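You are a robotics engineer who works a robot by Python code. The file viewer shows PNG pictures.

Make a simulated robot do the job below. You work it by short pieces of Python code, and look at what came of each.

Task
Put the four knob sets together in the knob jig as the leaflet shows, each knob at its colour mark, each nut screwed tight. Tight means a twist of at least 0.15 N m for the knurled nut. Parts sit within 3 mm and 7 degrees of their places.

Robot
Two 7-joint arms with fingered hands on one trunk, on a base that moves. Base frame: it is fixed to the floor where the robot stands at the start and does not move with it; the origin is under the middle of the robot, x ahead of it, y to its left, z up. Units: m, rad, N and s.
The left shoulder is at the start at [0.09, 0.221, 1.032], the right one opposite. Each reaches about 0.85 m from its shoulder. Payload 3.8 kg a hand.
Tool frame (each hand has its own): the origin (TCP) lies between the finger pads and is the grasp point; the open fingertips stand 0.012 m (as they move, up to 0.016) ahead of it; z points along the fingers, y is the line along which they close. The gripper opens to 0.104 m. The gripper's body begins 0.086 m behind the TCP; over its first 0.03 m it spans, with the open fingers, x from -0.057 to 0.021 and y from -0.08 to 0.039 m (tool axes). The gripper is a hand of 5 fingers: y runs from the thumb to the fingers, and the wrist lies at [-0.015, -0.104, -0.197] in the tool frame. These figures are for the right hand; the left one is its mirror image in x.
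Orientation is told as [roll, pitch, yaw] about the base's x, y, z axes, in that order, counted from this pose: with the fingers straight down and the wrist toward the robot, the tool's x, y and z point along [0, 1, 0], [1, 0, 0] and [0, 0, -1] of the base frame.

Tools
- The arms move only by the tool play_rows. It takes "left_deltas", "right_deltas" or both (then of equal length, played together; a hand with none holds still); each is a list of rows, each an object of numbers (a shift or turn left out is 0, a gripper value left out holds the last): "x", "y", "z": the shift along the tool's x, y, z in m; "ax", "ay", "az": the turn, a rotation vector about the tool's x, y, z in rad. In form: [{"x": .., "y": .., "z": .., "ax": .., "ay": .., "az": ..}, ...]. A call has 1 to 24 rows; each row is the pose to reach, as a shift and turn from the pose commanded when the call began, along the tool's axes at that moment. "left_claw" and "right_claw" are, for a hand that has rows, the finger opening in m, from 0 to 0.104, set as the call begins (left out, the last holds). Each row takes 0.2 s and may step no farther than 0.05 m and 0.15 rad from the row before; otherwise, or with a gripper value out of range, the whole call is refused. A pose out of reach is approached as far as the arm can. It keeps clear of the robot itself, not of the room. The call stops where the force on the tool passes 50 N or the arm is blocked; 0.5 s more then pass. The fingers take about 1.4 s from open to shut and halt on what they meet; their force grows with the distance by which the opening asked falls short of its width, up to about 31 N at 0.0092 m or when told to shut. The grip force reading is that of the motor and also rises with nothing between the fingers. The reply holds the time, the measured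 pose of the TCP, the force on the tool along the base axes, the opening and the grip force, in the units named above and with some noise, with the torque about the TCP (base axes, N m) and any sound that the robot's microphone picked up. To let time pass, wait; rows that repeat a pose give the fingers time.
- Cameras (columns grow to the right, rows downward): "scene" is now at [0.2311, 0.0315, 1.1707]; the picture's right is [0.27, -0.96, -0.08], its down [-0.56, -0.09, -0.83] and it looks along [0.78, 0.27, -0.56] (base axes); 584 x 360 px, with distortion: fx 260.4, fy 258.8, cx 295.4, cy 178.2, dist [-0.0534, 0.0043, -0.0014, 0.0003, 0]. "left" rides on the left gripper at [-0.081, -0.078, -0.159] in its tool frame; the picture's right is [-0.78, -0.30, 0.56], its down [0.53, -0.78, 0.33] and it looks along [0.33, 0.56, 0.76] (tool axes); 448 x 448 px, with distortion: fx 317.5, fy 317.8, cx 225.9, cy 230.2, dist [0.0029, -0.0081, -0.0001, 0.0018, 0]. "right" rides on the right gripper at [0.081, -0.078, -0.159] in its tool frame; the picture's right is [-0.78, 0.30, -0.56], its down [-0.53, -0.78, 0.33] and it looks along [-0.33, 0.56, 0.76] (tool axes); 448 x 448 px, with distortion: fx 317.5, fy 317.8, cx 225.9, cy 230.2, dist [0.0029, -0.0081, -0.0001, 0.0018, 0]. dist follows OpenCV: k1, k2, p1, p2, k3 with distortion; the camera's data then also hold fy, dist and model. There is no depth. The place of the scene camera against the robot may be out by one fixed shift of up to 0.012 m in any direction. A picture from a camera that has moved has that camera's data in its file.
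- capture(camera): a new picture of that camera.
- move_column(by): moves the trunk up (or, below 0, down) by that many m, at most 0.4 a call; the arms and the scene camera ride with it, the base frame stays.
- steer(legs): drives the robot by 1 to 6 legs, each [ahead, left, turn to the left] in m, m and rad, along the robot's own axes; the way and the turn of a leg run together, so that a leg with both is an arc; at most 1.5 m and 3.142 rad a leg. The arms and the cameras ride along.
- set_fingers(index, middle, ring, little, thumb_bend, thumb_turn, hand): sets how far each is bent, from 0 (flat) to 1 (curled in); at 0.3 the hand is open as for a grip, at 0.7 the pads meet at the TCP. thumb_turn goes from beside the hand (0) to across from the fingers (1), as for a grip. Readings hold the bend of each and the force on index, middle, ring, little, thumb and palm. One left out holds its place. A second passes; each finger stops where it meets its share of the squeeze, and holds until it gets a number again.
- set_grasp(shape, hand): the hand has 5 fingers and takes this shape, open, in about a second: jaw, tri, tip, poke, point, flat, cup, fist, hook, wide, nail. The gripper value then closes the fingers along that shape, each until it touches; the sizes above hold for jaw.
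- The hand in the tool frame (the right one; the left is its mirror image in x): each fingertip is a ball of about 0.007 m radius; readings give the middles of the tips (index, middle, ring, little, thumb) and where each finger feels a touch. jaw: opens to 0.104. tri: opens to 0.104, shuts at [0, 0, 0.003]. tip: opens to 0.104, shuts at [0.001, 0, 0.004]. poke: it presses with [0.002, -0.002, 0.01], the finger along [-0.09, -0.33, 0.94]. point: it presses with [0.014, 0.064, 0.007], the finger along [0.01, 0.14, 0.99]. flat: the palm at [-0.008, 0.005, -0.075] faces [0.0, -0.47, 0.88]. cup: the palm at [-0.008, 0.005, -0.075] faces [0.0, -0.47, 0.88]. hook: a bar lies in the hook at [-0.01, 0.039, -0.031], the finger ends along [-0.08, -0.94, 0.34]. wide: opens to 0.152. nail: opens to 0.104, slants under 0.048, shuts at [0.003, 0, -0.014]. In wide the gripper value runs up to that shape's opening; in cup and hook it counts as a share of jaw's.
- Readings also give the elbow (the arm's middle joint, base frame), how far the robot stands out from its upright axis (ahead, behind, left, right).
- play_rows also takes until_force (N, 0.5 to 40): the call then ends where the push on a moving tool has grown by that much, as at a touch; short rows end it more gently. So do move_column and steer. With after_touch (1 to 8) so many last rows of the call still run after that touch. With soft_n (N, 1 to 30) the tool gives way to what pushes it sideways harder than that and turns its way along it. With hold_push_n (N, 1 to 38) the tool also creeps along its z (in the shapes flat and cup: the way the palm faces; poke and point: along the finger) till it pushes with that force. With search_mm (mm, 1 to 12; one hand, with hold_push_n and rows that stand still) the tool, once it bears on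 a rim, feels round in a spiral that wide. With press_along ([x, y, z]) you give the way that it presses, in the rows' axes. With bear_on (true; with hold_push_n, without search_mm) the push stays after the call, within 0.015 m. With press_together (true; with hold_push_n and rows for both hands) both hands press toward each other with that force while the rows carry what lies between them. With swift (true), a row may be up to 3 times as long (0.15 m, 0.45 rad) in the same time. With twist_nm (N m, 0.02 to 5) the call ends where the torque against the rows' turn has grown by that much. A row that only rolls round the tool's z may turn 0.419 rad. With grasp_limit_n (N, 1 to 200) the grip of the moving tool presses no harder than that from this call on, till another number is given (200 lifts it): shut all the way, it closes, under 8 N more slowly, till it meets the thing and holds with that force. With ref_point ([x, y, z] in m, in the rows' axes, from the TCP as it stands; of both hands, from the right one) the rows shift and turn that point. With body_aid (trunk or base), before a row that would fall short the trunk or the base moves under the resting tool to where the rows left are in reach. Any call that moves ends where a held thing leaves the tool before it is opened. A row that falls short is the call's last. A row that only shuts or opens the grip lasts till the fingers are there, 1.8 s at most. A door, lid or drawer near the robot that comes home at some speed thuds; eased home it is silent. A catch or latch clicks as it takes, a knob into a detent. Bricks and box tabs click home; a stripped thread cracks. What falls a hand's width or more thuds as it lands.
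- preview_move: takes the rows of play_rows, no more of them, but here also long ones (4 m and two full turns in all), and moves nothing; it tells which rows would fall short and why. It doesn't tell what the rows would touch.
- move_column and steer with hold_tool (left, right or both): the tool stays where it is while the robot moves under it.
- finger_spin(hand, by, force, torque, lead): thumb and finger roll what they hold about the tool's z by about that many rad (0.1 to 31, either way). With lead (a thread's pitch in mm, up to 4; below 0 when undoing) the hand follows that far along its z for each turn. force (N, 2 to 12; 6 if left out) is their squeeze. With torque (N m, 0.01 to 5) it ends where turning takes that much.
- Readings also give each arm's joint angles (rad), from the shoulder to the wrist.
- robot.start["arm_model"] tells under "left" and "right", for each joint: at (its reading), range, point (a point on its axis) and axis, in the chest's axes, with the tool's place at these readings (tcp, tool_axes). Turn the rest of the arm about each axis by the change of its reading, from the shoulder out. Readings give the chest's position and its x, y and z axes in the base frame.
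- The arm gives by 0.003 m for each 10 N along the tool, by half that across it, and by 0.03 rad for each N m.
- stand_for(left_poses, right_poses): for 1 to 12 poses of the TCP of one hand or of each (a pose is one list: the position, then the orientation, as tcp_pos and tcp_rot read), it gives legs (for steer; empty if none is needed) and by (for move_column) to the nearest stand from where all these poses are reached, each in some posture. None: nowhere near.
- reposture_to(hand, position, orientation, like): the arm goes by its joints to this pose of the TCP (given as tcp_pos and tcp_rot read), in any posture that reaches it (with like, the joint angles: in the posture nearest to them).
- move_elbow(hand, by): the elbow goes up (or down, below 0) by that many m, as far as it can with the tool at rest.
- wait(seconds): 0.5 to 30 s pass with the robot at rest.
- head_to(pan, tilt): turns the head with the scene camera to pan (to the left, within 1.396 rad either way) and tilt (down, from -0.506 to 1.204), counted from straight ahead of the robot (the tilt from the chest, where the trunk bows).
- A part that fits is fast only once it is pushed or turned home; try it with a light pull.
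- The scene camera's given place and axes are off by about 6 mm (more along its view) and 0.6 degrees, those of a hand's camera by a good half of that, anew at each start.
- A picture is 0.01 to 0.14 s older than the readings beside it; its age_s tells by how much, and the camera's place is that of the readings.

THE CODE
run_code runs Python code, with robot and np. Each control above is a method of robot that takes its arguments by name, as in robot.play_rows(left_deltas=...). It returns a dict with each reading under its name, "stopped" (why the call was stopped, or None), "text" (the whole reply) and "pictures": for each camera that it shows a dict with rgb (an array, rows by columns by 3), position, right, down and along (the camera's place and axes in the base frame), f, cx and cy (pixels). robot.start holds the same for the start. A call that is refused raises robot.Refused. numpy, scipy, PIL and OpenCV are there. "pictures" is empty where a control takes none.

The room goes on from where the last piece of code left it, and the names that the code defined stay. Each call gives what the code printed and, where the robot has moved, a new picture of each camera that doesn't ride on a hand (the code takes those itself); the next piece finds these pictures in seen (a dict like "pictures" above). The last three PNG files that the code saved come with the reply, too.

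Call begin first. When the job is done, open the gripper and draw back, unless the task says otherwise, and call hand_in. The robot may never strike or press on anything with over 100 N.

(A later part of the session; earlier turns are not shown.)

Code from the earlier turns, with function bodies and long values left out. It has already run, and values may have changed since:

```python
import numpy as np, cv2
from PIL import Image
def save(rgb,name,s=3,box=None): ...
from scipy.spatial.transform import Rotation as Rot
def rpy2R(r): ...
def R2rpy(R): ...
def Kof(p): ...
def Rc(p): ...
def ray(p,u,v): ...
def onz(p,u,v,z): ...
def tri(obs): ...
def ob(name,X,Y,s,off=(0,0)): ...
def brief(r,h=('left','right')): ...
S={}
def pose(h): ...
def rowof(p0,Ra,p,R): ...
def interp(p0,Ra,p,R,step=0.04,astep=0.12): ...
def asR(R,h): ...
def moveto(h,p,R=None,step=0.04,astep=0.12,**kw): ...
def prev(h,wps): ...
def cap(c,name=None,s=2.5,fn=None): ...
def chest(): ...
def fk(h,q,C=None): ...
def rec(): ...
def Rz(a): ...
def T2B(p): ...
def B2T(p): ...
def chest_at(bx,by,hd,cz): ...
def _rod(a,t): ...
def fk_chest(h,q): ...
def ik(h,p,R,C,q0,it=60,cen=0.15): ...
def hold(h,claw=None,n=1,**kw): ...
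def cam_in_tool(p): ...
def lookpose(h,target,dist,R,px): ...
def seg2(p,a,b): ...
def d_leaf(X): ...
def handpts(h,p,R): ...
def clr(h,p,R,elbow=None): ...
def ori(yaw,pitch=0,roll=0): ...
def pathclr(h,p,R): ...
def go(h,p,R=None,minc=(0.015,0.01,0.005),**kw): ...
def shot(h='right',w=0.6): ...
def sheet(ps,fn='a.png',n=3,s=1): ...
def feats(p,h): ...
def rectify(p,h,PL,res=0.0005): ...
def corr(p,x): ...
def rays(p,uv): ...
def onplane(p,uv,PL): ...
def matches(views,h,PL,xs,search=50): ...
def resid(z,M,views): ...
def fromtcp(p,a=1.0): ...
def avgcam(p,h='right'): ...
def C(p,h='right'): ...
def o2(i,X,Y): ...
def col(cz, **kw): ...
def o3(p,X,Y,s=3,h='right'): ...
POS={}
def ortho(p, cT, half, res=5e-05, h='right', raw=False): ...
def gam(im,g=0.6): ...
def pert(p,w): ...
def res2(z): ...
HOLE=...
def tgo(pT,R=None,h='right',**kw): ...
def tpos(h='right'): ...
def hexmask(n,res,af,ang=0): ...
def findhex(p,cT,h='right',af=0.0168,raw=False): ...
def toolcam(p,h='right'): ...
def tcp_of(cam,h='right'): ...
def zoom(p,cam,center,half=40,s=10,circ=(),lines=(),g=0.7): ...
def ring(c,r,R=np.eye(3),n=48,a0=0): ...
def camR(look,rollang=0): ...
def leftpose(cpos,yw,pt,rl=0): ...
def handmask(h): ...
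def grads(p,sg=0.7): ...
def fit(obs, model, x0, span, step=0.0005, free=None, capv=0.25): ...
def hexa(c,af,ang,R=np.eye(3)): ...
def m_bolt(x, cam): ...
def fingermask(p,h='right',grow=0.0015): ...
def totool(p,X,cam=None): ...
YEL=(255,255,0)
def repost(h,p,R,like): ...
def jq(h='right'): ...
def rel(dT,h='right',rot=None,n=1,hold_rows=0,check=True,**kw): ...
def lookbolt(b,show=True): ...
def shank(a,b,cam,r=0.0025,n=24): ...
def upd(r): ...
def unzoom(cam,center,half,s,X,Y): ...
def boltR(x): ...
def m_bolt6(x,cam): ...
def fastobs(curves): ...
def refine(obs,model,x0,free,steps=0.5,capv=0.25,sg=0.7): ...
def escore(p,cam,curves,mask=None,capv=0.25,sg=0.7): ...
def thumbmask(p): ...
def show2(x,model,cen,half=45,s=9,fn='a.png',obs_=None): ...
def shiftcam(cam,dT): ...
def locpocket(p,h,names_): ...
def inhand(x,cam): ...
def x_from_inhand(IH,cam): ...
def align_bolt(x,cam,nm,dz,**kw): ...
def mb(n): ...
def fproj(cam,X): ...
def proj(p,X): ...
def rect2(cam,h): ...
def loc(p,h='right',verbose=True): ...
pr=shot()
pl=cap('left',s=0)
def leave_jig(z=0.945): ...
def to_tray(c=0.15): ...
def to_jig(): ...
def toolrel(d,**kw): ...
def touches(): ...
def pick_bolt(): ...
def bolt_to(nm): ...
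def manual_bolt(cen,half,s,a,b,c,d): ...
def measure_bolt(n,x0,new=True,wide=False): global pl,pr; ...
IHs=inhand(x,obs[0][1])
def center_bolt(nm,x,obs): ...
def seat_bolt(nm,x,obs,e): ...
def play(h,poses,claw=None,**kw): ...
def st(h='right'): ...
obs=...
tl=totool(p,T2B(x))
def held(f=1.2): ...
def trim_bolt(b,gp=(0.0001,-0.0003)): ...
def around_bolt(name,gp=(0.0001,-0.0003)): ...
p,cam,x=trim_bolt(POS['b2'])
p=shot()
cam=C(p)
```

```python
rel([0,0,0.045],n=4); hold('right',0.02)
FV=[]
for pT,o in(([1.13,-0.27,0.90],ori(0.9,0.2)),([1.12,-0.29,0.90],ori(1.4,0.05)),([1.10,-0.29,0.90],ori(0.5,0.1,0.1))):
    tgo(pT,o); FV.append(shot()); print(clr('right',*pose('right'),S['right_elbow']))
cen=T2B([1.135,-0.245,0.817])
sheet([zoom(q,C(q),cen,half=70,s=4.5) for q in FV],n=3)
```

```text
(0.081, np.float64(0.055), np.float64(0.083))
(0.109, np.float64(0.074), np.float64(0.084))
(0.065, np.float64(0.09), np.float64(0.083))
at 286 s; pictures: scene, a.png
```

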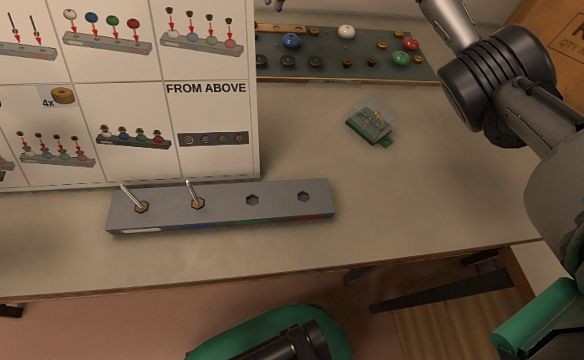

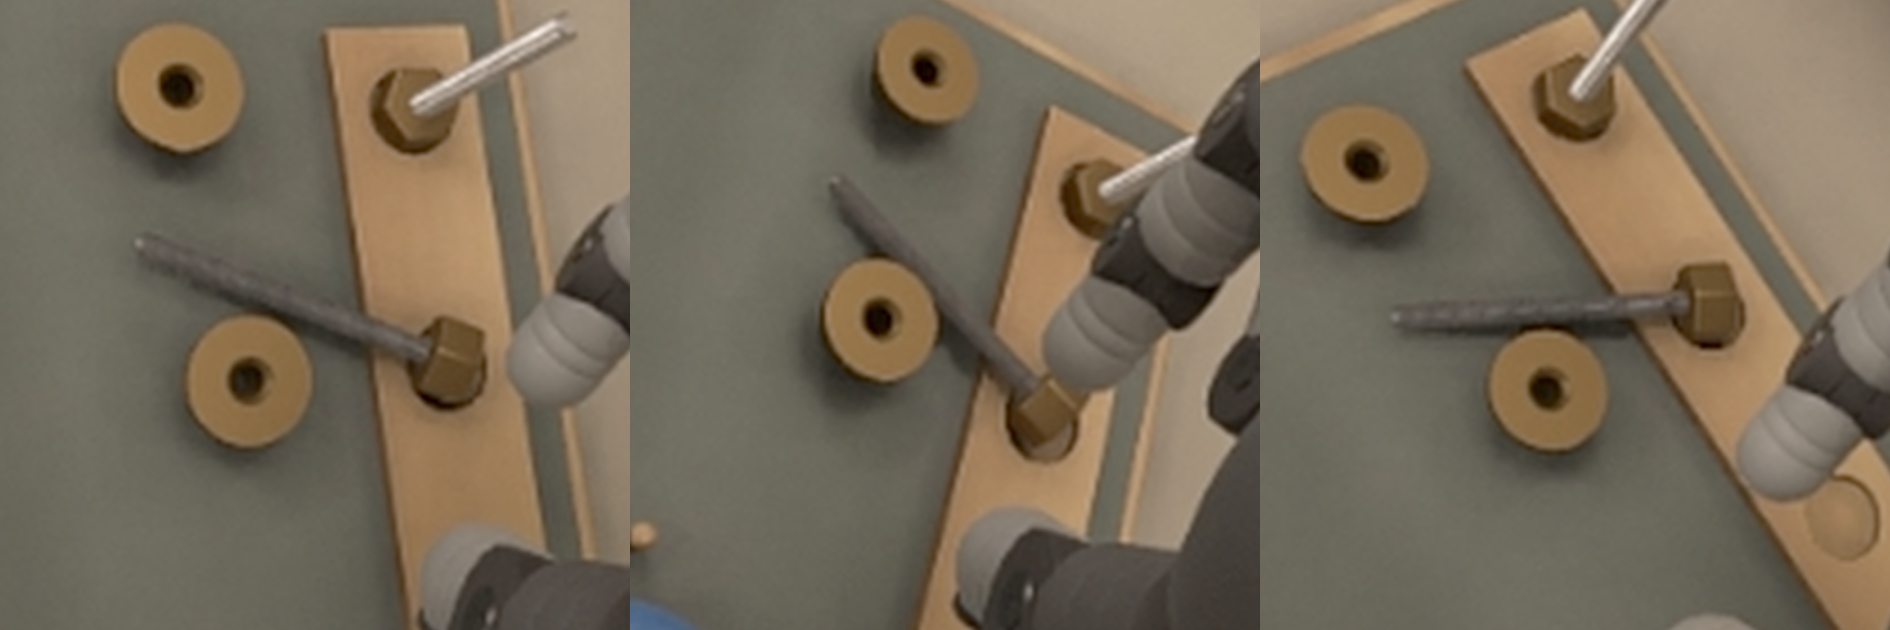

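```python
def oz(q,X,Y,k,half=70,s=4.5,cen=cen): return (C(q),*unzoom(C(q),cen,half,s,X-k*630,Y))
TIP,e1=tri([oz(FV[0],141,245,0),oz(FV[1],836,183,1),oz(FV[2],1396,317,2)]); NECK,e2=tri([oz(FV[0],428,352,0),oz(FV[1],1033,390,1),oz(FV[2],1685,302,2)])
print(B2T(TIP),e1,B2T(NECK),e2,np.linalg.norm(TIP-NECK))
tgo([1.08,-0.35,0.94],ori(0.9)); to_jig()
def oritilt(yaw,ax=0.0,ay=0.0): return ori(yaw)@Rot.from_rotvec([ax,ay,0]).as_matrix()
Rt=oritilt(0.9,0.09); print(Rt.T@[0,0,1])
def m_stand(x,cam):  # bolt in a pocket: x = head top u,v,z, tilt
    c=T2B(x[:3]); R=boltR(x); return [hexa(c,0.014,0,R)]+shank(c+R[:,2]*0.003,c+R[:,2]*0.054,cam)
def standing(nm,x0=None,mask=True):
    global pr,pl
    pr=shot(w=0.5); pl=cap('left',s=0); obs=[(pr,loc(pr,verbose=False),thumbmask(pr)),(pl,loc(pl,'left',verbose=False),None)]
    x,sc=refine(obs,m_stand,np.r_[HOLE[nm],0,0,0] if x0 is None else x0,[0,1,3,4])
    t,R=tcp_of(obs[0][1]); c=T2B(x[:3]); ax=boltR(x)[:,2]; k=((t+R[:,2]*0.003-c)@ax); tl=R.T@(c+ax*k-t)
    print(nm,'off',np.round((x[:2]-HOLE[nm][:2])*1000,1),'tilt',np.round(x[3:5]*30,3),'sc',round(sc,3),'in tool',np.round(tl*1000,1))
    return x,obs,tl
hold('right',0.018)
tgo([*HOLE['blue'][:2],0.94],Rt); tgo([*HOLE['blue'][:2],0.90],Rt)
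x,obs,tl=standing('blue')
t,R=tcp_of(obs[0][1]); d=HOLE['blue']-B2T(t); rel([d[0],d[1],0.854-B2T(t)[2]],n=6,until_force=4)
x,obs,tl=standing('blue'); touches()
show2(x,m_stand,T2B(x[:3])+[0,0,0.025],half=45,s=8)
```

```text
[ 1.1061 -0.2282  0.8159] [0.0004, 0.0007, 0.0004] [ 1.1536 -0.255   0.8232] [0.0003, 0.0005, 0.0004] 0.054984908750300536
[ 0.     -0.0899 -0.996 ]
blue off [ 0.3 -0.1] tilt [0.012 0.004] sc 0.129 in tool [-2.  -1.   3.1]
blue off [0.7 0.2] tilt [ 0.009 -0.008] sc 0.138 in tool [-0.2  1.2  2.9]
   no touch [0.0002, 0.016, 0.0045] [0.0005, -0.0177, 0.0028]
at 302 s; pictures: scene, a.png
```

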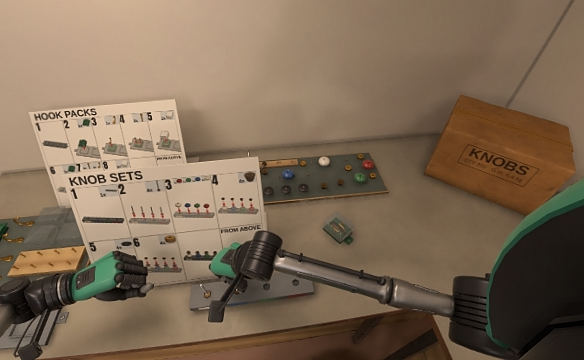

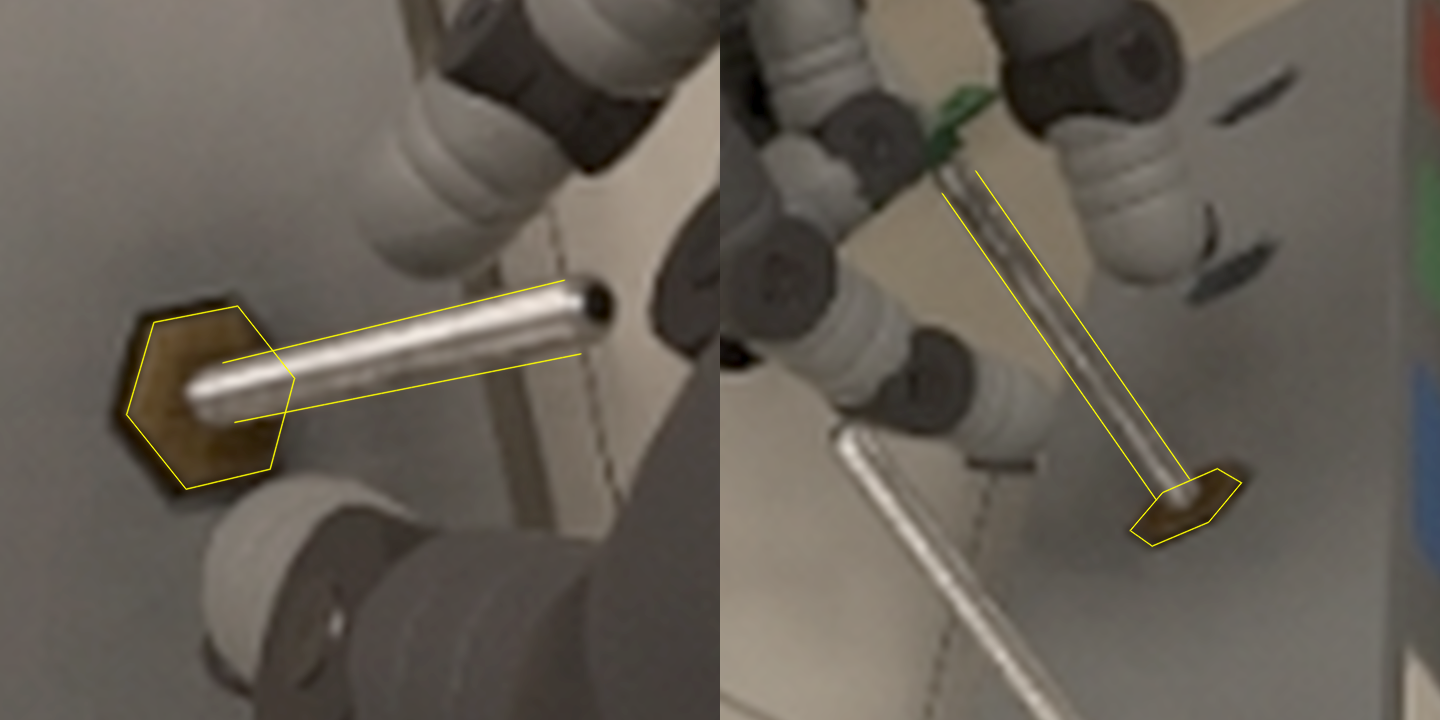

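```python
Rt=oritilt(0.9,-0.09); go('right',pose('right')[0],Rt)
def center_on(nm,gp):
    for i in range(5):
        x,obs,tl=standing(nm); e=tl[:2]-gp
        if abs(e[0])<0.0004 and abs(e[1])<0.0007: break
        toolrel([e[0],e[1],0])
    return x,obs,tl
x,obs,tl=center_on('blue',np.array([0.0,-0.0005]))
ims=[]
for w in(0.010,0.006,0.0025):
    hold('right',w,n=4,grasp_limit_n=200); st(); touches(); x,obs,tl=standing('blue',x)
    ims+=[zoom(p,c,T2B(HOLE['blue'])+[0,0,0.028],half=40,s=6,lines=[(L,YEL) for L in m_stand(x,c)]) for p,c,m in obs]
sheet(ims[0::2]+ims[1::2],n=3)
```

```text
blue off [ 0.5 -0.2] tilt [0.005 0.   ] sc 0.139 in tool [-0.8  1.2  3.1]
blue off [ 0.5 -0.1] tilt [0.005 0.001] sc 0.139 in tool [ 0.5 -1.1  2.9]
blue off [ 0.5 -0.1] tilt [0.007 0.   ] sc 0.14 in tool [ 0.5 -1.   2.9]
blue off [ 0.5 -0.1] tilt [0.007 0.001] sc 0.139 in tool [-0.5  0.3  3. ]
blue off [ 0.4 -0.2] tilt [0.006 0.003] sc 0.138 in tool [ 0.5 -0.4  3. ]
right T [ 0.7283 -0.166   0.8545] rpy [-0.002 -0.091  0.907] F [-0.3  0.5  0.3] M [0.0, -0.02, 0.0] w 0.0104 ff [0.3, 0.0, 0.0, 0.0, 0.4, 0.1]
   right_touch: [[0.0015, 0.0021, 0.0012], -, -, -, [0.0003, -0.003, 0.003]] [0.0016, 0.0077, 0.003] [-0.0009, -0.01, 0.0022]
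blue off [ 0.3 -0.5] tilt [-0.021  0.003] sc 0.143 in tool [ 0.8 -0.   3. ]
right T [ 0.7283 -0.1659  0.8547] rpy [-0.002 -0.091  0.907] F [-0.2 -0.6  1. ] M [0.01, -0.03, 0.0] w 0.0031 ff [1.7, 0.0, 0.0, 0.0, 1.8, 0.0]
   right_touch: [[0.0007, 0.0016, 0.0023], -, -, -, [0.0014, -0.0034, 0.003]] [0.0019, 0.0073, 0.0036] [-0.0003, -0.0083, 0.0032]
blue off [ 0.2 -0.5] tilt [-0.012  0.002] sc 0.131 in tool [ 0.7 -0.2  3. ]
right T [ 0.7283 -0.166   0.8544] rpy [-0.002 -0.091  0.907] F [ 1.2  0.6 -0.4] M [-0.01, 0.0, 0.04] w 0.0051 ff [3.3, 0.0, 0.0, 0.0, 3.2, 0.1]
   right_touch: [[0.0024, 0.0037, 0.0033], -, -, -, [0.0013, -0.0019, 0.0035]] [0.0014, 0.0079, 0.0036] [-0.0005, -0.0085, 0.0026]
blue off [ 0.6 -0.2] tilt [-0.049  0.021] sc 0.122 in tool [0.8 1.3 3.2]
at 314 s; pictures: scene, a.png
```

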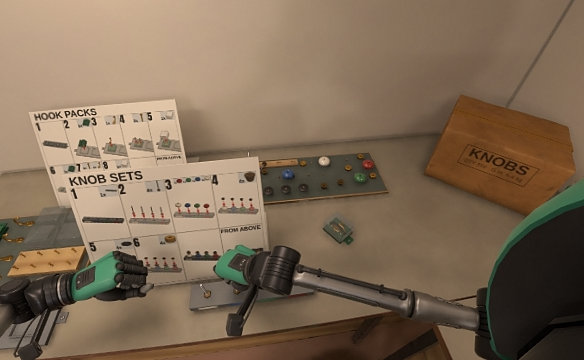

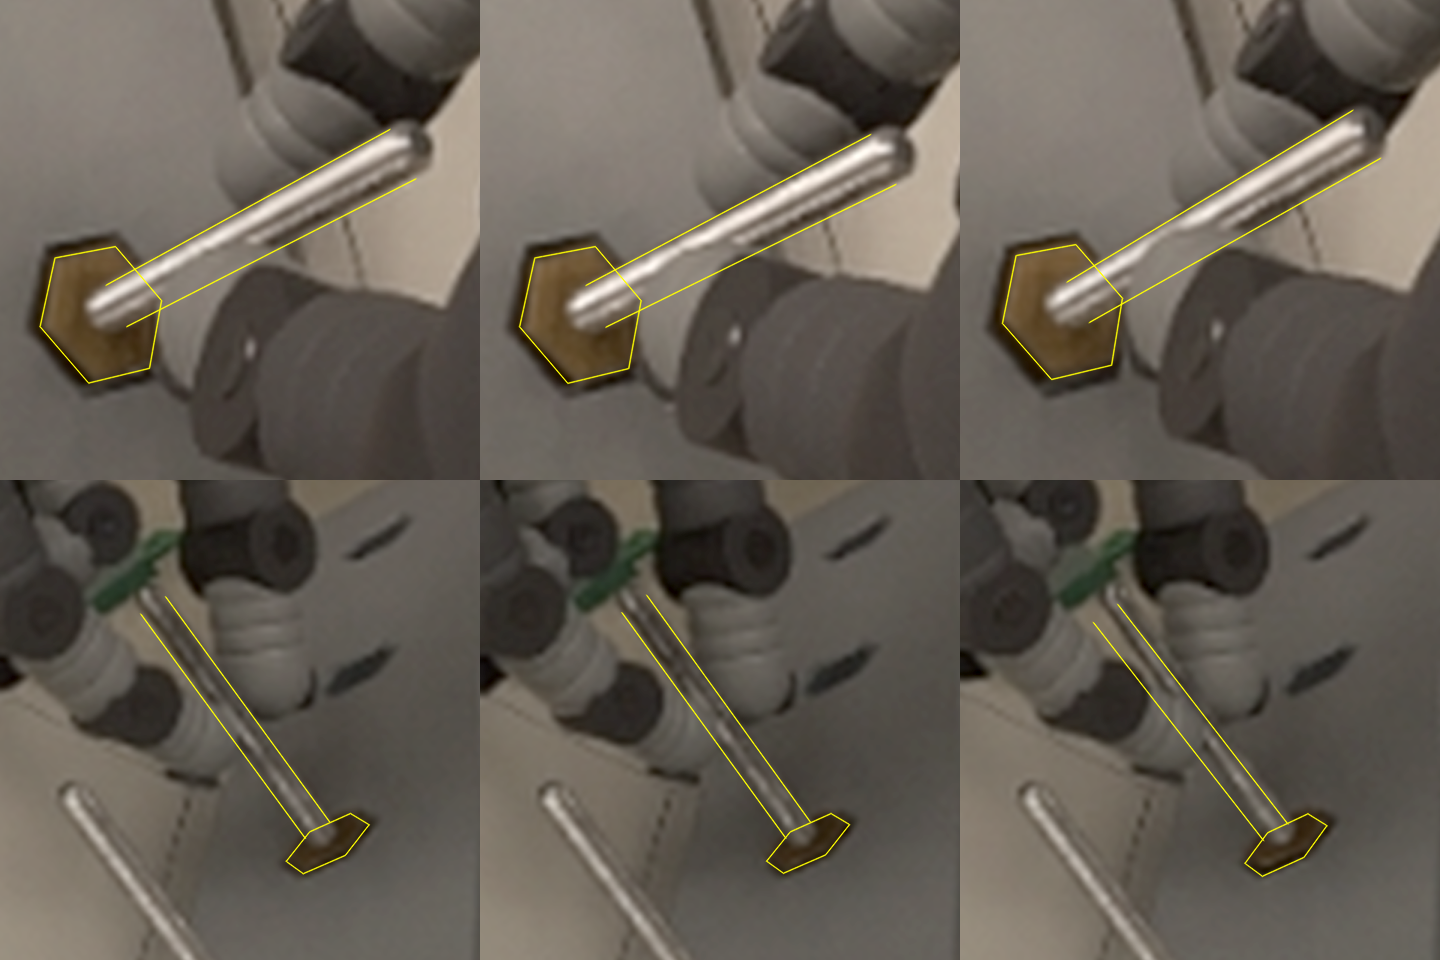

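```python
hold('right',0.018,n=3); x,obs,tl=center_on('blue',np.array([0.0002,-0.0003]))
ims=[]
def snap():
    global ims
    ims+=[zoom(p,c,T2B(HOLE['blue'])+[0,0,0.028],half=40,s=6,lines=[(L,YEL) for L in m_stand(x,c)]) for p,c,m in obs]
hold('right',0.011,n=3); hold('right',0.005,n=4); st(); touches(); x,obs,tl=standing('blue',x); snap()
rel([0,0,0.005],n=3); st(); touches(); x[2]+=0.005; x,obs,tl=standing('blue',x); snap()
rel([0,0,-0.004],n=3); hold('right',0.02,n=3); x,obs,tl=standing('blue'); snap()
sheet(ims[0::2]+ims[1::2],n=3)
```

```text
blue off [-0.3  0.9] tilt [-0.001  0.011] sc 0.136 in tool [1.6 0.3 3. ]
blue off [ 0.6 -0.3] tilt [0.005 0.002] sc 0.131 in tool [-1.8 -1.2  2.9]
blue off [-0.2  0.8] tilt [-0.003  0.008] sc 0.136 in tool [1.1 0.8 3.1]
blue off [ 0.5 -0.3] tilt [0.004 0.005] sc 0.136 in tool [-0.9 -1.   2.9]
blue off [ 0.7 -0.2] tilt [0.008 0.003] sc 0.138 in tool [-0.1 -0.2  3. ]
  > stopped in row 3 (right hand): the held thing left the tool; the commanded pose is now the measured one
right T [ 0.7278 -0.1657  0.8543] rpy [-0.002 -0.091  0.907] F [-0.3 -0.5  0.3] M [-0.02, -0.02, 0.02] w 0.0051 ff [0.0, 0.8, 0.0, 0.1, 0.0, 0.1]
   right_touch: [-, [-0.0079, 0.0132, -0.026], -, -, -] [0.0023, 0.0095, 0.004] [-0.0005, -0.0101, 0.0031]
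blue off [ 1.8 -0.6] tilt [-0.02   0.025] sc 0.09 in tool [-1.3  1.2  3.2]
right T [ 0.7282 -0.1651  0.8593] rpy [-0.002 -0.091  0.907] F [0.5 0.5 0.8] M [0.01, 0.02, 0.0] w 0.0058 ff [0.0, 0.0, 0.0, 0.0, 0.0, 0.0]
   no touch [0.0005, 0.0103, 0.004] [-0.0005, -0.0101, 0.0031]
blue off [ 1.6 -0.4] tilt [-0.02   0.049] sc 0.094 in tool [-1.5  1.7  3.3]
blue off [ 0.2 -0.3] tilt [0.007 0.002] sc 0.139 in tool [-0.5 -0.2  3. ]
at 328 s; pictures: scene, a.png
```

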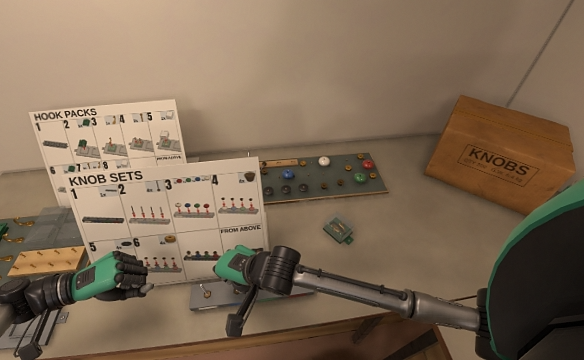

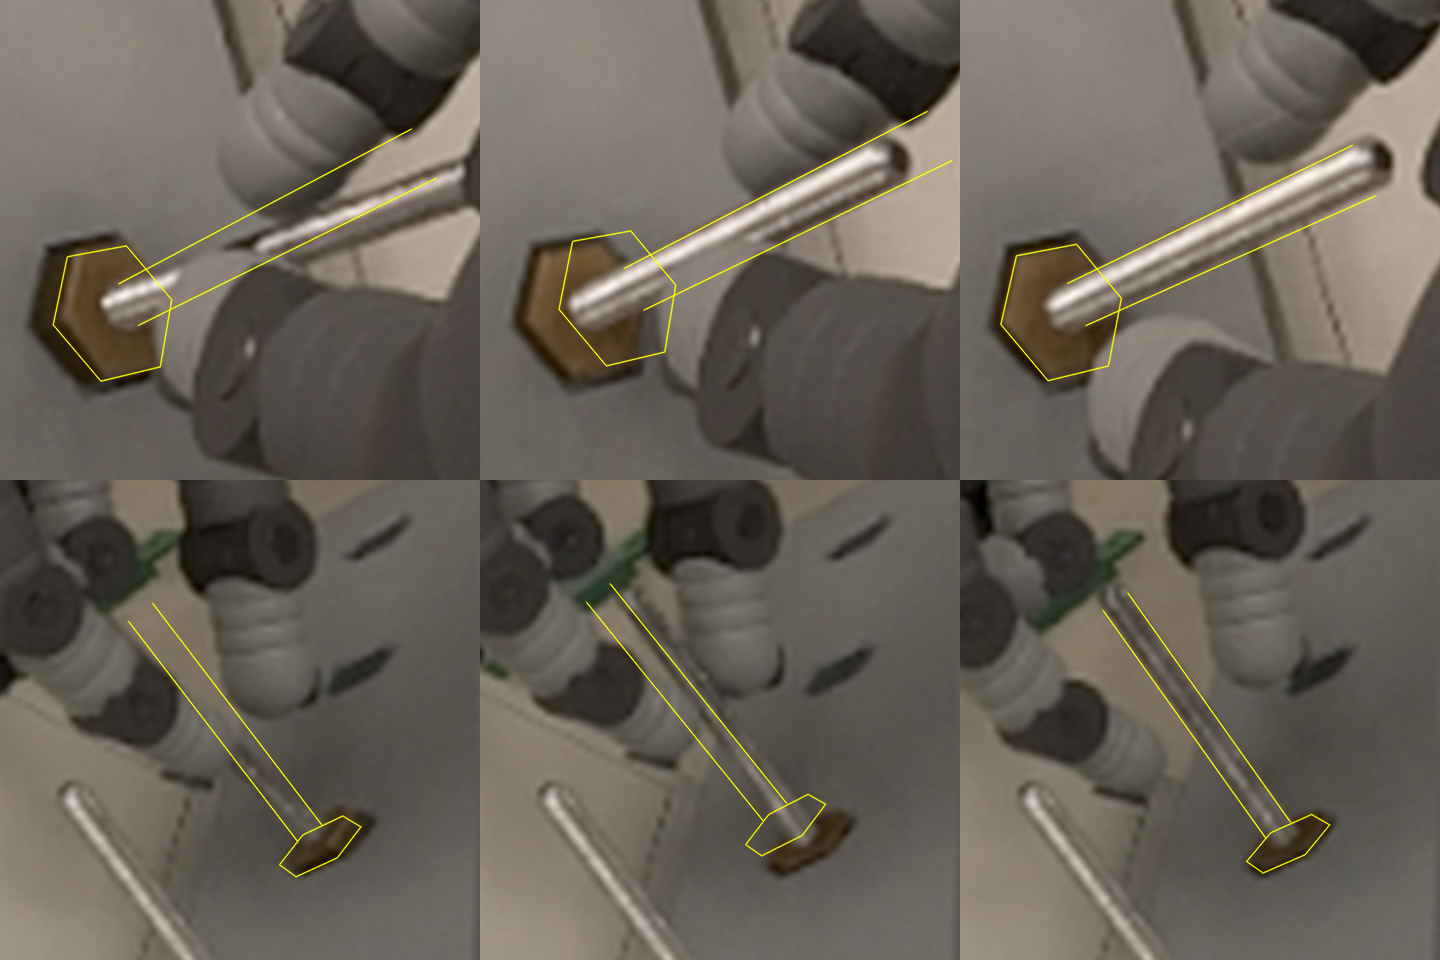

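```python
def shank(a,b,cam,r=0.0023,n=24):
    a=np.array(a);b=np.array(b); s=np.cross(b-a,(a+b)/2-cam['position']); s*=r/np.linalg.norm(s)
    return [np.linspace(a+s,b+s,n),np.linspace(a-s,b-s,n)]
rel([0,0,0.06],n=4)
upd(robot.set_grasp(shape='tri',hand='right')) if False else None
tgo([0.70,-0.20,0.96],ori(0.9)); upd(robot.set_grasp(shape='tri',hand='right')); hold('right',0.02,n=2); touches(); print(S['right_fingertips'])
tgo([*HOLE['blue'][:2],0.90],ori(0.9))
x,obs,tl=standing('blue')
t,R=tcp_of(obs[0][1]); d=HOLE['blue']-B2T(t); rel([d[0],d[1],0.856-B2T(t)[2]],n=6,until_force=4)
x,obs,tl=center_on('blue',np.array([-0.0006,0.002]))
ims=[]
def alltips(): 
    l=[l for l in S['text'].split('\n') if l.startswith('right_touch')]; T=S['right_fingertips']; print('  ',l[0] if l else 'no touch','tips',T[0],T[1],T[4])
for w in(0.010,0.006,0.003,0.0):
    hold('right',w,n=4,grasp_limit_n=5 if w==0 else 200); st(); alltips(); x,obs,tl=standing('blue',x); snap()
sheet(ims[0::2]+ims[1::2],n=4)
```

```text
no touch [0.0078, 0.0156, 0.0039] [0.0005, -0.0178, 0.0023]
[[0.0078, 0.0156, 0.0039], [-0.0079, 0.0165, 0.0043], [-0.0247, -0.0071, -0.0556], [-0.0378, -0.0079, -0.0621], [0.0005, -0.0178, 0.0023]]
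blue off [ 0.1 -0.2] tilt [0.011 0.008] sc 0.138 in tool [-1.6 -0.2  3. ]
blue off [-0.1 -0.2] tilt [0.006 0.014] sc 0.135 in tool [-1.  -0.3  3. ]
blue off [ 0.1 -0.2] tilt [0.008 0.01 ] sc 0.135 in tool [-0.7  1.8  3. ]
right T [ 0.7246 -0.1673  0.8552] rpy [ 0.004 -0.002  0.901] F [ 0.1 -1.4  0.3] M [0.02, 0.02, 0.01] w 0.0089 ff [0.0, 0.0, 0.0, 0.0, 0.0, 0.0]
   no touch tips [0.0077, 0.0119, 0.0029] [-0.0094, 0.0124, 0.0048] [0.0005, -0.0136, 0.0029]
blue off [ 0.1 -0.4] tilt [0.008 0.007] sc 0.136 in tool [-0.7  1.6  3. ]
right T [ 0.7246 -0.1673  0.8552] rpy [ 0.004 -0.002  0.901] F [ 0.2  0.6 -0.8] M [0.02, 0.02, 0.0] w 0.0052 ff [0.0, 0.0, 0.1, 0.0, 0.0, 0.1]
   no touch tips [0.0083, 0.0105, 0.003] [-0.0098, 0.01, 0.0039] [0.0001, -0.0115, 0.0026]
blue off [ 0.1 -0.3] tilt [0.008 0.001] sc 0.125 in tool [-0.6  1.5  3. ]
right T [ 0.7245 -0.1674  0.8553] rpy [ 0.004 -0.002  0.901] F [ 0.6 -0.8  0. ] M [0.01, -0.01, -0.01] w 0.0039 ff [1.1, 0.7, 0.0, 0.1, 0.1, 0.1]
   right_touch: [[0.0027, 0.0059, 0.0005], [-0.0034, 0.0068, 0.0013], -, -, -] tips [0.0078, 0.0065, 0.0029] [-0.0086, 0.0052, 0.0031] [0.0011, -0.0005, -0.0001]
blue off [ 1.6 -0.2] tilt [ 0.015 -0.006] sc 0.081 in tool [-1.6  2.4  3. ]
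right T [ 0.7247 -0.1675  0.8551] rpy [ 0.004 -0.002  0.901] F [-0.  -1.4 -0.4] M [-0.02, -0.01, -0.03] w 0.0001 ff [1.0, 2.3, 0.0, 0.1, 3.3, 0.0]
   right_touch: [[0.002, 0.008, -0.0137], [-0.0029, 0.0039, 0.0006], -, -, [0.0006, 0.0009, 0.0029]] tips [0.0076, 0.0014, 0.0041] [-0.0091, 0.0018, 0.0032] [0.0, -0.0034, 0.0023]
blue off [-0.5  1.1] tilt [-0.086  0.05 ] sc 0.108 in tool [1.7 5.5 3.6]
at 345 s; pictures: scene, a.png
```

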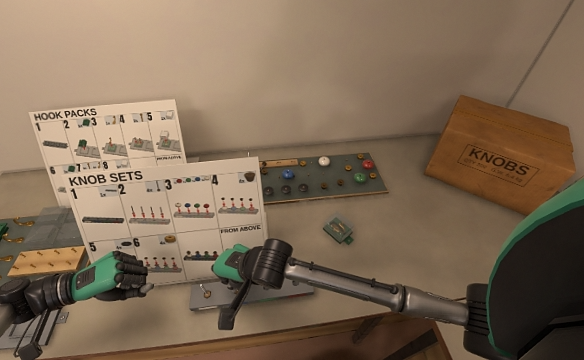

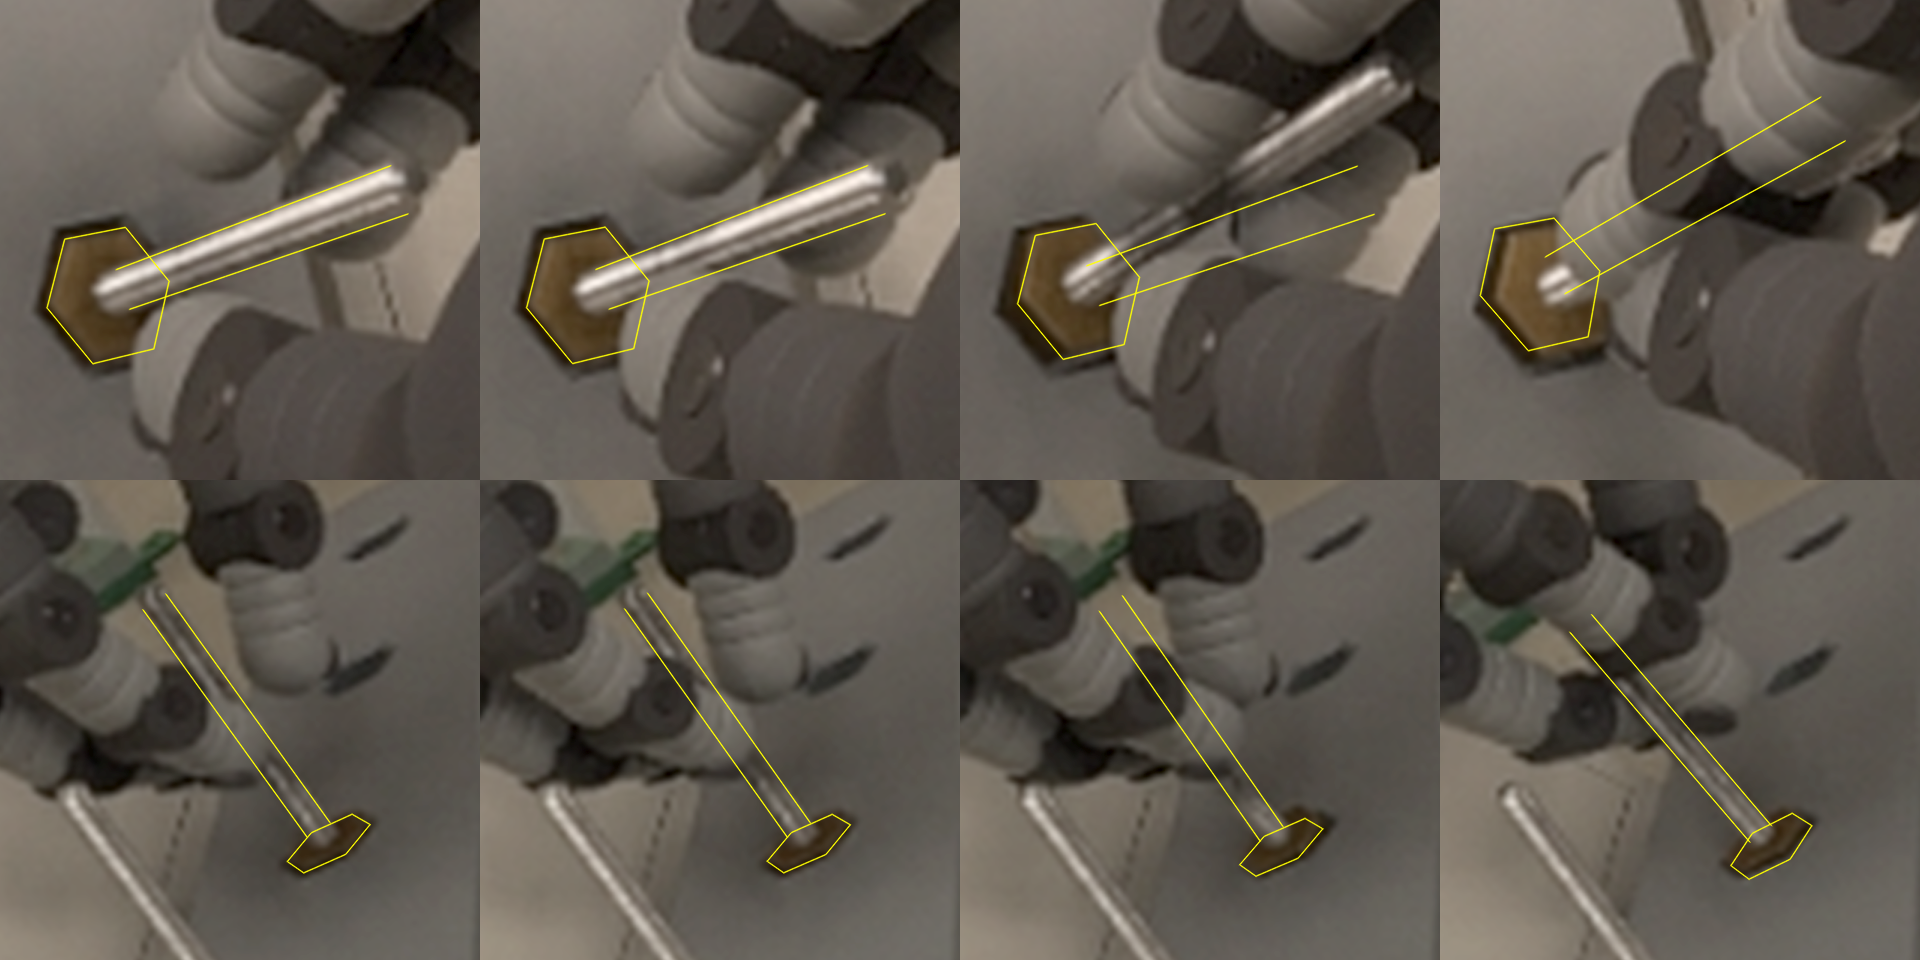

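```python
hold('right',0.022,n=3,grasp_limit_n=200); rel([0,0,0.06],n=4)
tgo([0.70,-0.20,0.96],ori(0.9)); upd(robot.set_grasp(shape='tip',hand='right')); hold('right',0.016,n=2); print(S['right_bend'])
tgo([*HOLE['blue'][:2],0.90],Rt)
x,obs,tl=standing('blue')
t,R=tcp_of(obs[0][1]); d=HOLE['blue']-B2T(t); rel([d[0],d[1],0.858-B2T(t)[2]],n=6,until_force=4)
x,obs,tl=center_on('blue',np.array([0.0004,-0.0005]))
ims=[]
def fing(i=None,t=None):
    k={}
    if i is not None: k['index']=float(i)
    if t is not None: k['thumb_bend']=float(t)
    upd(robot.set_fingers(hand='right',**k)); F=S['right_finger forces']; print('set',i,t,'bend',S['right_bend'],'F',F[0],F[4],end=''); touches()
for i,t_ in((0.66,0.65),(0.675,0.665),(0.685,0.675),(0.695,0.685),(0.705,0.695),(0.715,0.705)):
    fing(i,t_); F=S['right_finger forces']
    if min(F[0],F[4])>1.5: break
x,obs,tl=standing('blue',x); snap()
upd(robot.wait(seconds=3)); touches(); st()
x,obs,tl=standing('blue',x); snap()
sheet(ims[0::2]+ims[1::2],n=2)
```

```text
[0.63, 0.93, 0.95, 0.96, 0.65, 1.0]
blue off [ 0.3 -0.3] tilt [0.011 0.009] sc 0.134 in tool [-0.8  0.1  3. ]
blue off [-0.2  0.6] tilt [-0.     0.006] sc 0.136 in tool [ 0.7 -0.3  3. ]
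set 0.66 0.65 bend [0.65, 0.93, 0.95, 0.96, 0.65, 1.0] F 0.1 0.0   no touch [0.006, 0.0121, 0.004] [0.0, -0.015, 0.0018]
set 0.675 0.665 bend [0.67, 0.93, 0.95, 0.96, 0.66, 1.0] F 0.0 0.1   no touch [0.0056, 0.0105, 0.0043] [-0.0004, -0.0131, 0.003]
set 0.685 0.675 bend [0.67, 0.93, 0.95, 0.96, 0.67, 1.0] F 0.0 0.1   no touch [0.0056, 0.0105, 0.0043] [-0.0003, -0.0115, 0.0033]
set 0.695 0.685 bend [0.68, 0.93, 0.95, 0.96, 0.68, 1.0] F 0.0 0.0   no touch [0.0055, 0.0094, 0.0043] [0.0006, -0.011, 0.0035]
set 0.705 0.695 bend [0.69, 0.93, 0.95, 0.96, 0.68, 1.0] F 0.2 0.4   no touch [0.0063, 0.0078, 0.0048] [-0.0003, -0.0092, 0.0021]
set 0.715 0.705 bend [0.71, 0.93, 0.95, 0.96, 0.7, 1.0] F 0.0 0.0   no touch [0.006, 0.0054, 0.0036] [-0.0004, -0.0083, 0.003]
blue off [0.4 1.7] tilt [-0.024  0.008] sc 0.102 in tool [1.5 1.6 3.2]
   no touch [0.006, 0.0054, 0.0036] [-0.0004, -0.0083, 0.003]
right T [ 0.7271 -0.1653  0.8571] rpy [ 0.001 -0.087  0.9  ] F [-0.2 -0.4 -0.2] M [0.02, -0.01, 0.0] w 0.0 ff [0.0, 0.0, 0.0, 0.1, 0.0, 0.0]
blue off [0.5 1.7] tilt [-0.026  0.016] sc 0.105 in tool [1.3 1.9 3.2]
at 366 s; pictures: scene, a.png
```

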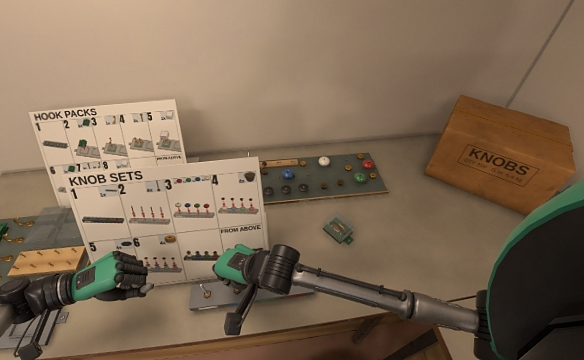

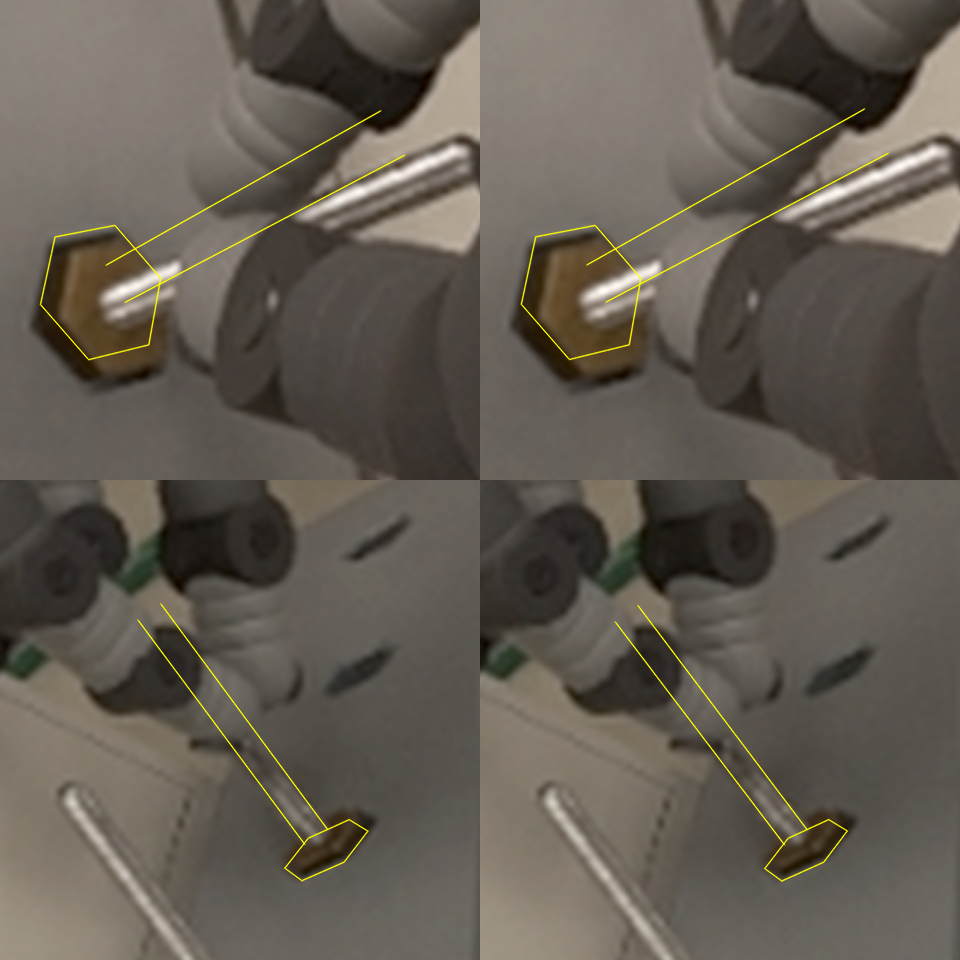

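```python
def open_tip(w=0.018): hold('right',w,n=2,grasp_limit_n=200)
open_tip(); print(S['right_shape'],S['right_fingertips'])
def bolt_in_tool(nm):
    pr=shot(w=0.5); cam=loc(pr,verbose=False); x,sc=refine([(pr,cam,thumbmask(pr))],m_stand,np.r_[HOLE[nm],0,0,0],[0,1],steps=0.3)
    t,R=tcp_of(cam); c=T2B(x[:3]); c[2]=t[2]-0.003; return R.T@(c-t),x
def center2(nm,gp):
    for i in range(5):
        tl,x=bolt_in_tool(nm); e=tl[:2]-gp
        if abs(e[0])<0.0003 and abs(e[1])<0.0006: break
        if i<4: toolrel([e[0]*0.8,e[1]*0.8,0])
    return tl,x
def tstate():
    l=[l for l in S['text'].split('\n') if l.startswith('right_touch')]; F=S['right_finger forces']; T=S['right_fingertips']
    return f"F {F[0]},{F[4]} {l[0][13:] if l else '-'} tips {T[0]} {T[4]}"
VERB=False
for gx,mode in((0.0005,'shut7'),(0.0005,'stage'),(0.0012,'shut7'),(0.0012,'stage'),(-0.0003,'shut7'),(0.0005,'shut4')):
    tl,x=center2('blue',np.array([gx,-0.0004]))
    print(mode,'start',np.round(tl*1000,1),'off',np.round((x[:2]-HOLE['blue'][:2])*1000,1))
    if mode=='stage':
        hold('right',0.010,n=3,grasp_limit_n=200); print('   ',tstate()); hold('right',0.006,n=3)
    else: hold('right',0.0,n=1,grasp_limit_n=int(mode[4:]))
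    print('   ',tstate()); upd(robot.wait(seconds=2)); print('   ',tstate())
    open_tip()
VERB=True
```

```text
tip [[-0.0003, 0.015, 0.004], [-0.0084, -0.0034, -0.0466], [-0.0252, -0.0074, -0.0551], [-0.0358, -0.0082, -0.0612], [-0.0003, -0.0166, 0.0031]]
shut7 start [ 0.4 -0.   3. ] off [0.5 0.6]
    F 4.8,5.0 [[0.0017, 0.0036, 0.0038], -, -, -, [0.0002, -0.0017, 0.0042]] tips [0.0012, 0.0079, 0.0039] [0.0003, -0.0072, 0.0026]
    F 6.9,7.2 [[0.0007, 0.003, 0.0045], -, -, -, [-0.0002, -0.0002, 0.0039]] tips [0.0012, 0.0079, 0.0039] [0.0003, -0.0072, 0.0026]
stage start [ 0.3 -0.   3. ] off [0.5 0.5]
    F 1.6,1.6 [[0.0008, 0.0014, 0.0027], -, -, -, [0.0005, -0.0023, 0.0018]] tips [0.0005, 0.0083, 0.0023] [0.0004, -0.0099, 0.0022]
    F 2.1,2.1 [[0.0004, 0.0007, 0.002], -, -, -, [-0.0001, -0.0022, 0.0036]] tips [0.0023, 0.0078, 0.003] [0.001, -0.0085, 0.0013]
    F 2.1,2.2 [[0.0012, 0.0025, 0.002], -, -, -, [0.0, -0.0017, 0.0027]] tips [0.0023, 0.0078, 0.003] [0.001, -0.0085, 0.0013]
shut7 start [ 1.2 -0.4  3. ] off [0.5 0.7]
    F 5.2,5.4 [[0.0012, 0.0034, 0.0032], -, -, -, [0.0012, -0.0009, 0.0036]] tips [0.0008, 0.0084, 0.0042] [-0.0003, -0.007, 0.003]
    F 3.4,3.7 [[0.0006, 0.0028, 0.0041], -, -, -, [0.0011, -0.0012, 0.0058]] tips [0.0015, 0.0081, 0.0049] [0.0007, -0.0062, 0.0037]
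stage start [0.8 0.3 3. ] off [0.7 0.4]
    F 3.1,3.1 [[0.0005, 0.0032, 0.0016], -, -, -, [0.0008, -0.0019, 0.0028]] tips [0.001, 0.0078, 0.0024] [0.0014, -0.0077, 0.0014]
    F 1.3,1.6 [[0.0009, 0.003, 0.0021], -, -, -, [0.0006, -0.0018, 0.0019]] tips [0.0015, 0.008, 0.0033] [0.0005, -0.0078, 0.0024]
    F 0.6,0.8 [[0.0007, 0.0031, 0.0033], -, -, -, [0.0005, -0.0022, 0.0037]] tips [0.0007, 0.0096, 0.0038] [-0.0002, -0.0085, 0.0023]
shut7 start [-0.5 -0.2  3. ] off [0.5 0.4]
    F 6.6,7.0 [[0.0, -0.0011, 0.0046], -, -, -, [-0.001, -0.0049, 0.004]] tips [0.002, 0.003, 0.0045] [-0.0004, -0.0097, 0.0025]
    F 0.0,0.1 - tips [0.002, 0.003, 0.0045] [-0.0012, -0.0053, 0.003]
shut4 start [ 0.4 -0.9  2.9] off [0.7 0.4]
    F 4.4,4.6 [[0.0009, 0.0008, 0.0046], -, -, -, [0.0004, -0.0031, 0.0043]] tips [0.0009, 0.006, 0.0049] [-0.0001, -0.0092, 0.0031]
    F 4.3,4.7 [[0.0009, 0.0005, 0.0043], -, -, -, [0.0003, -0.0026, 0.0039]] tips [0.0009, 0.006, 0.0049] [-0.0001, -0.0092, 0.0031]
at 408 s; pictures: scene
```

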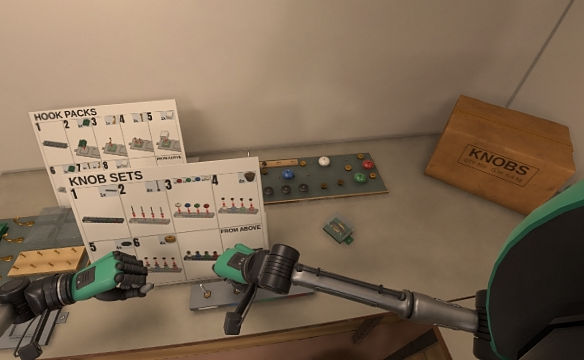

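```python
open_tip(0.02); rel([0,0,0.05],n=4)
Rb=oritilt(0.505,-0.085)
tgo([*HOLE['blue'][:2],0.905],Rb)
tl,x=bolt_in_tool('blue'); t=tpos(); d=x[:3]-t
rel([d[0],d[1],0.856-t[2]],n=6,until_force=4); open_tip(0.018)
VERB=False
for gx in(0.0007,0.0002,0.0013):
    tl,x=center2('blue',np.array([gx,-0.0004]))
    print('start',np.round(tl*1000,1),'off',np.round((x[:2]-HOLE['blue'][:2])*1000,1))
    hold('right',0.0,n=1,grasp_limit_n=5); print('   ',tstate()); 
    rel([0,0,0.004],n=2); print('   ',tstate()); upd(robot.wait(seconds=2)); print('   ',tstate())
    if gx==0.0007:
        x,obs,tl=standing('blue',np.r_[HOLE['blue']+[0,0,0.004],0,0,0]); show2(x,m_stand,T2B(x[:3])+[0,0,0.025],half=42,s=7)
    rel([0,0,-0.004],n=2); open_tip()
VERB=True
```

```text
start [ 0.5 -0.2  3. ] off [ 0.4 -0.9]
    F 5.3,4.9 [[0.0025, 0.0026, 0.0047], -, -, -, [0.0022, -0.0017, 0.0031]] tips [0.0016, 0.0073, 0.004] [0.0003, -0.007, 0.0033]
    F 5.3,4.9 [[0.0025, 0.0026, 0.0043], -, -, -, [0.0022, -0.0027, 0.0039]] tips [0.0016, 0.0073, 0.004] [0.0003, -0.007, 0.0033]
    F 5.2,5.1 [[0.002, 0.002, 0.0039], -, -, -, [0.0028, -0.0017, 0.0025]] tips [0.0016, 0.0073, 0.004] [0.001, -0.0067, 0.0027]
blue off [ 0.2 -0.2] tilt [0.005 0.005] sc 0.108 in tool [ 0.9 -0.   3. ]
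start [ 0.4 -0.6  3. ] off [ 0.4 -1.1]
    F 4.6,4.6 [[0.0017, 0.0028, 0.0037], -, -, -, [0.0021, -0.0009, 0.0044]] tips [0.0013, 0.007, 0.0043] [0.0002, -0.0064, 0.0035]
    F 4.9,4.8 [[0.0028, 0.0016, 0.0037], -, -, -, [0.0023, -0.0025, 0.0035]] tips [0.0012, 0.007, 0.0047] [0.0002, -0.0064, 0.0035]
    F 4.8,4.6 [[0.0019, 0.0024, 0.0043], -, -, -, [0.0018, -0.0018, 0.0034]] tips [0.0012, 0.007, 0.0047] [0.0002, -0.0064, 0.0035]
start [ 1.1 -0.6  3. ] off [ 0.3 -0.2]
    F 7.3,6.5 [[0.0032, -0.0014, 0.0036], -, -, -, [0.002, -0.0061, 0.0032]] tips [0.0023, 0.0032, 0.0037] [0.0001, -0.0116, 0.0032]
    F 4.9,4.5 [[0.0028, -0.0008, 0.0049], -, -, -, [0.0016, -0.0062, 0.0039]] tips [0.0023, 0.0032, 0.0037] [0.0001, -0.0116, 0.0032]
    F 4.8,4.7 [[0.0025, -0.0008, 0.0039], -, -, -, [0.0018, -0.0061, 0.0038]] tips [0.0016, 0.0042, 0.0034] [0.0003, -0.0113, 0.0039]
at 438 s; pictures: scene, a.png
```

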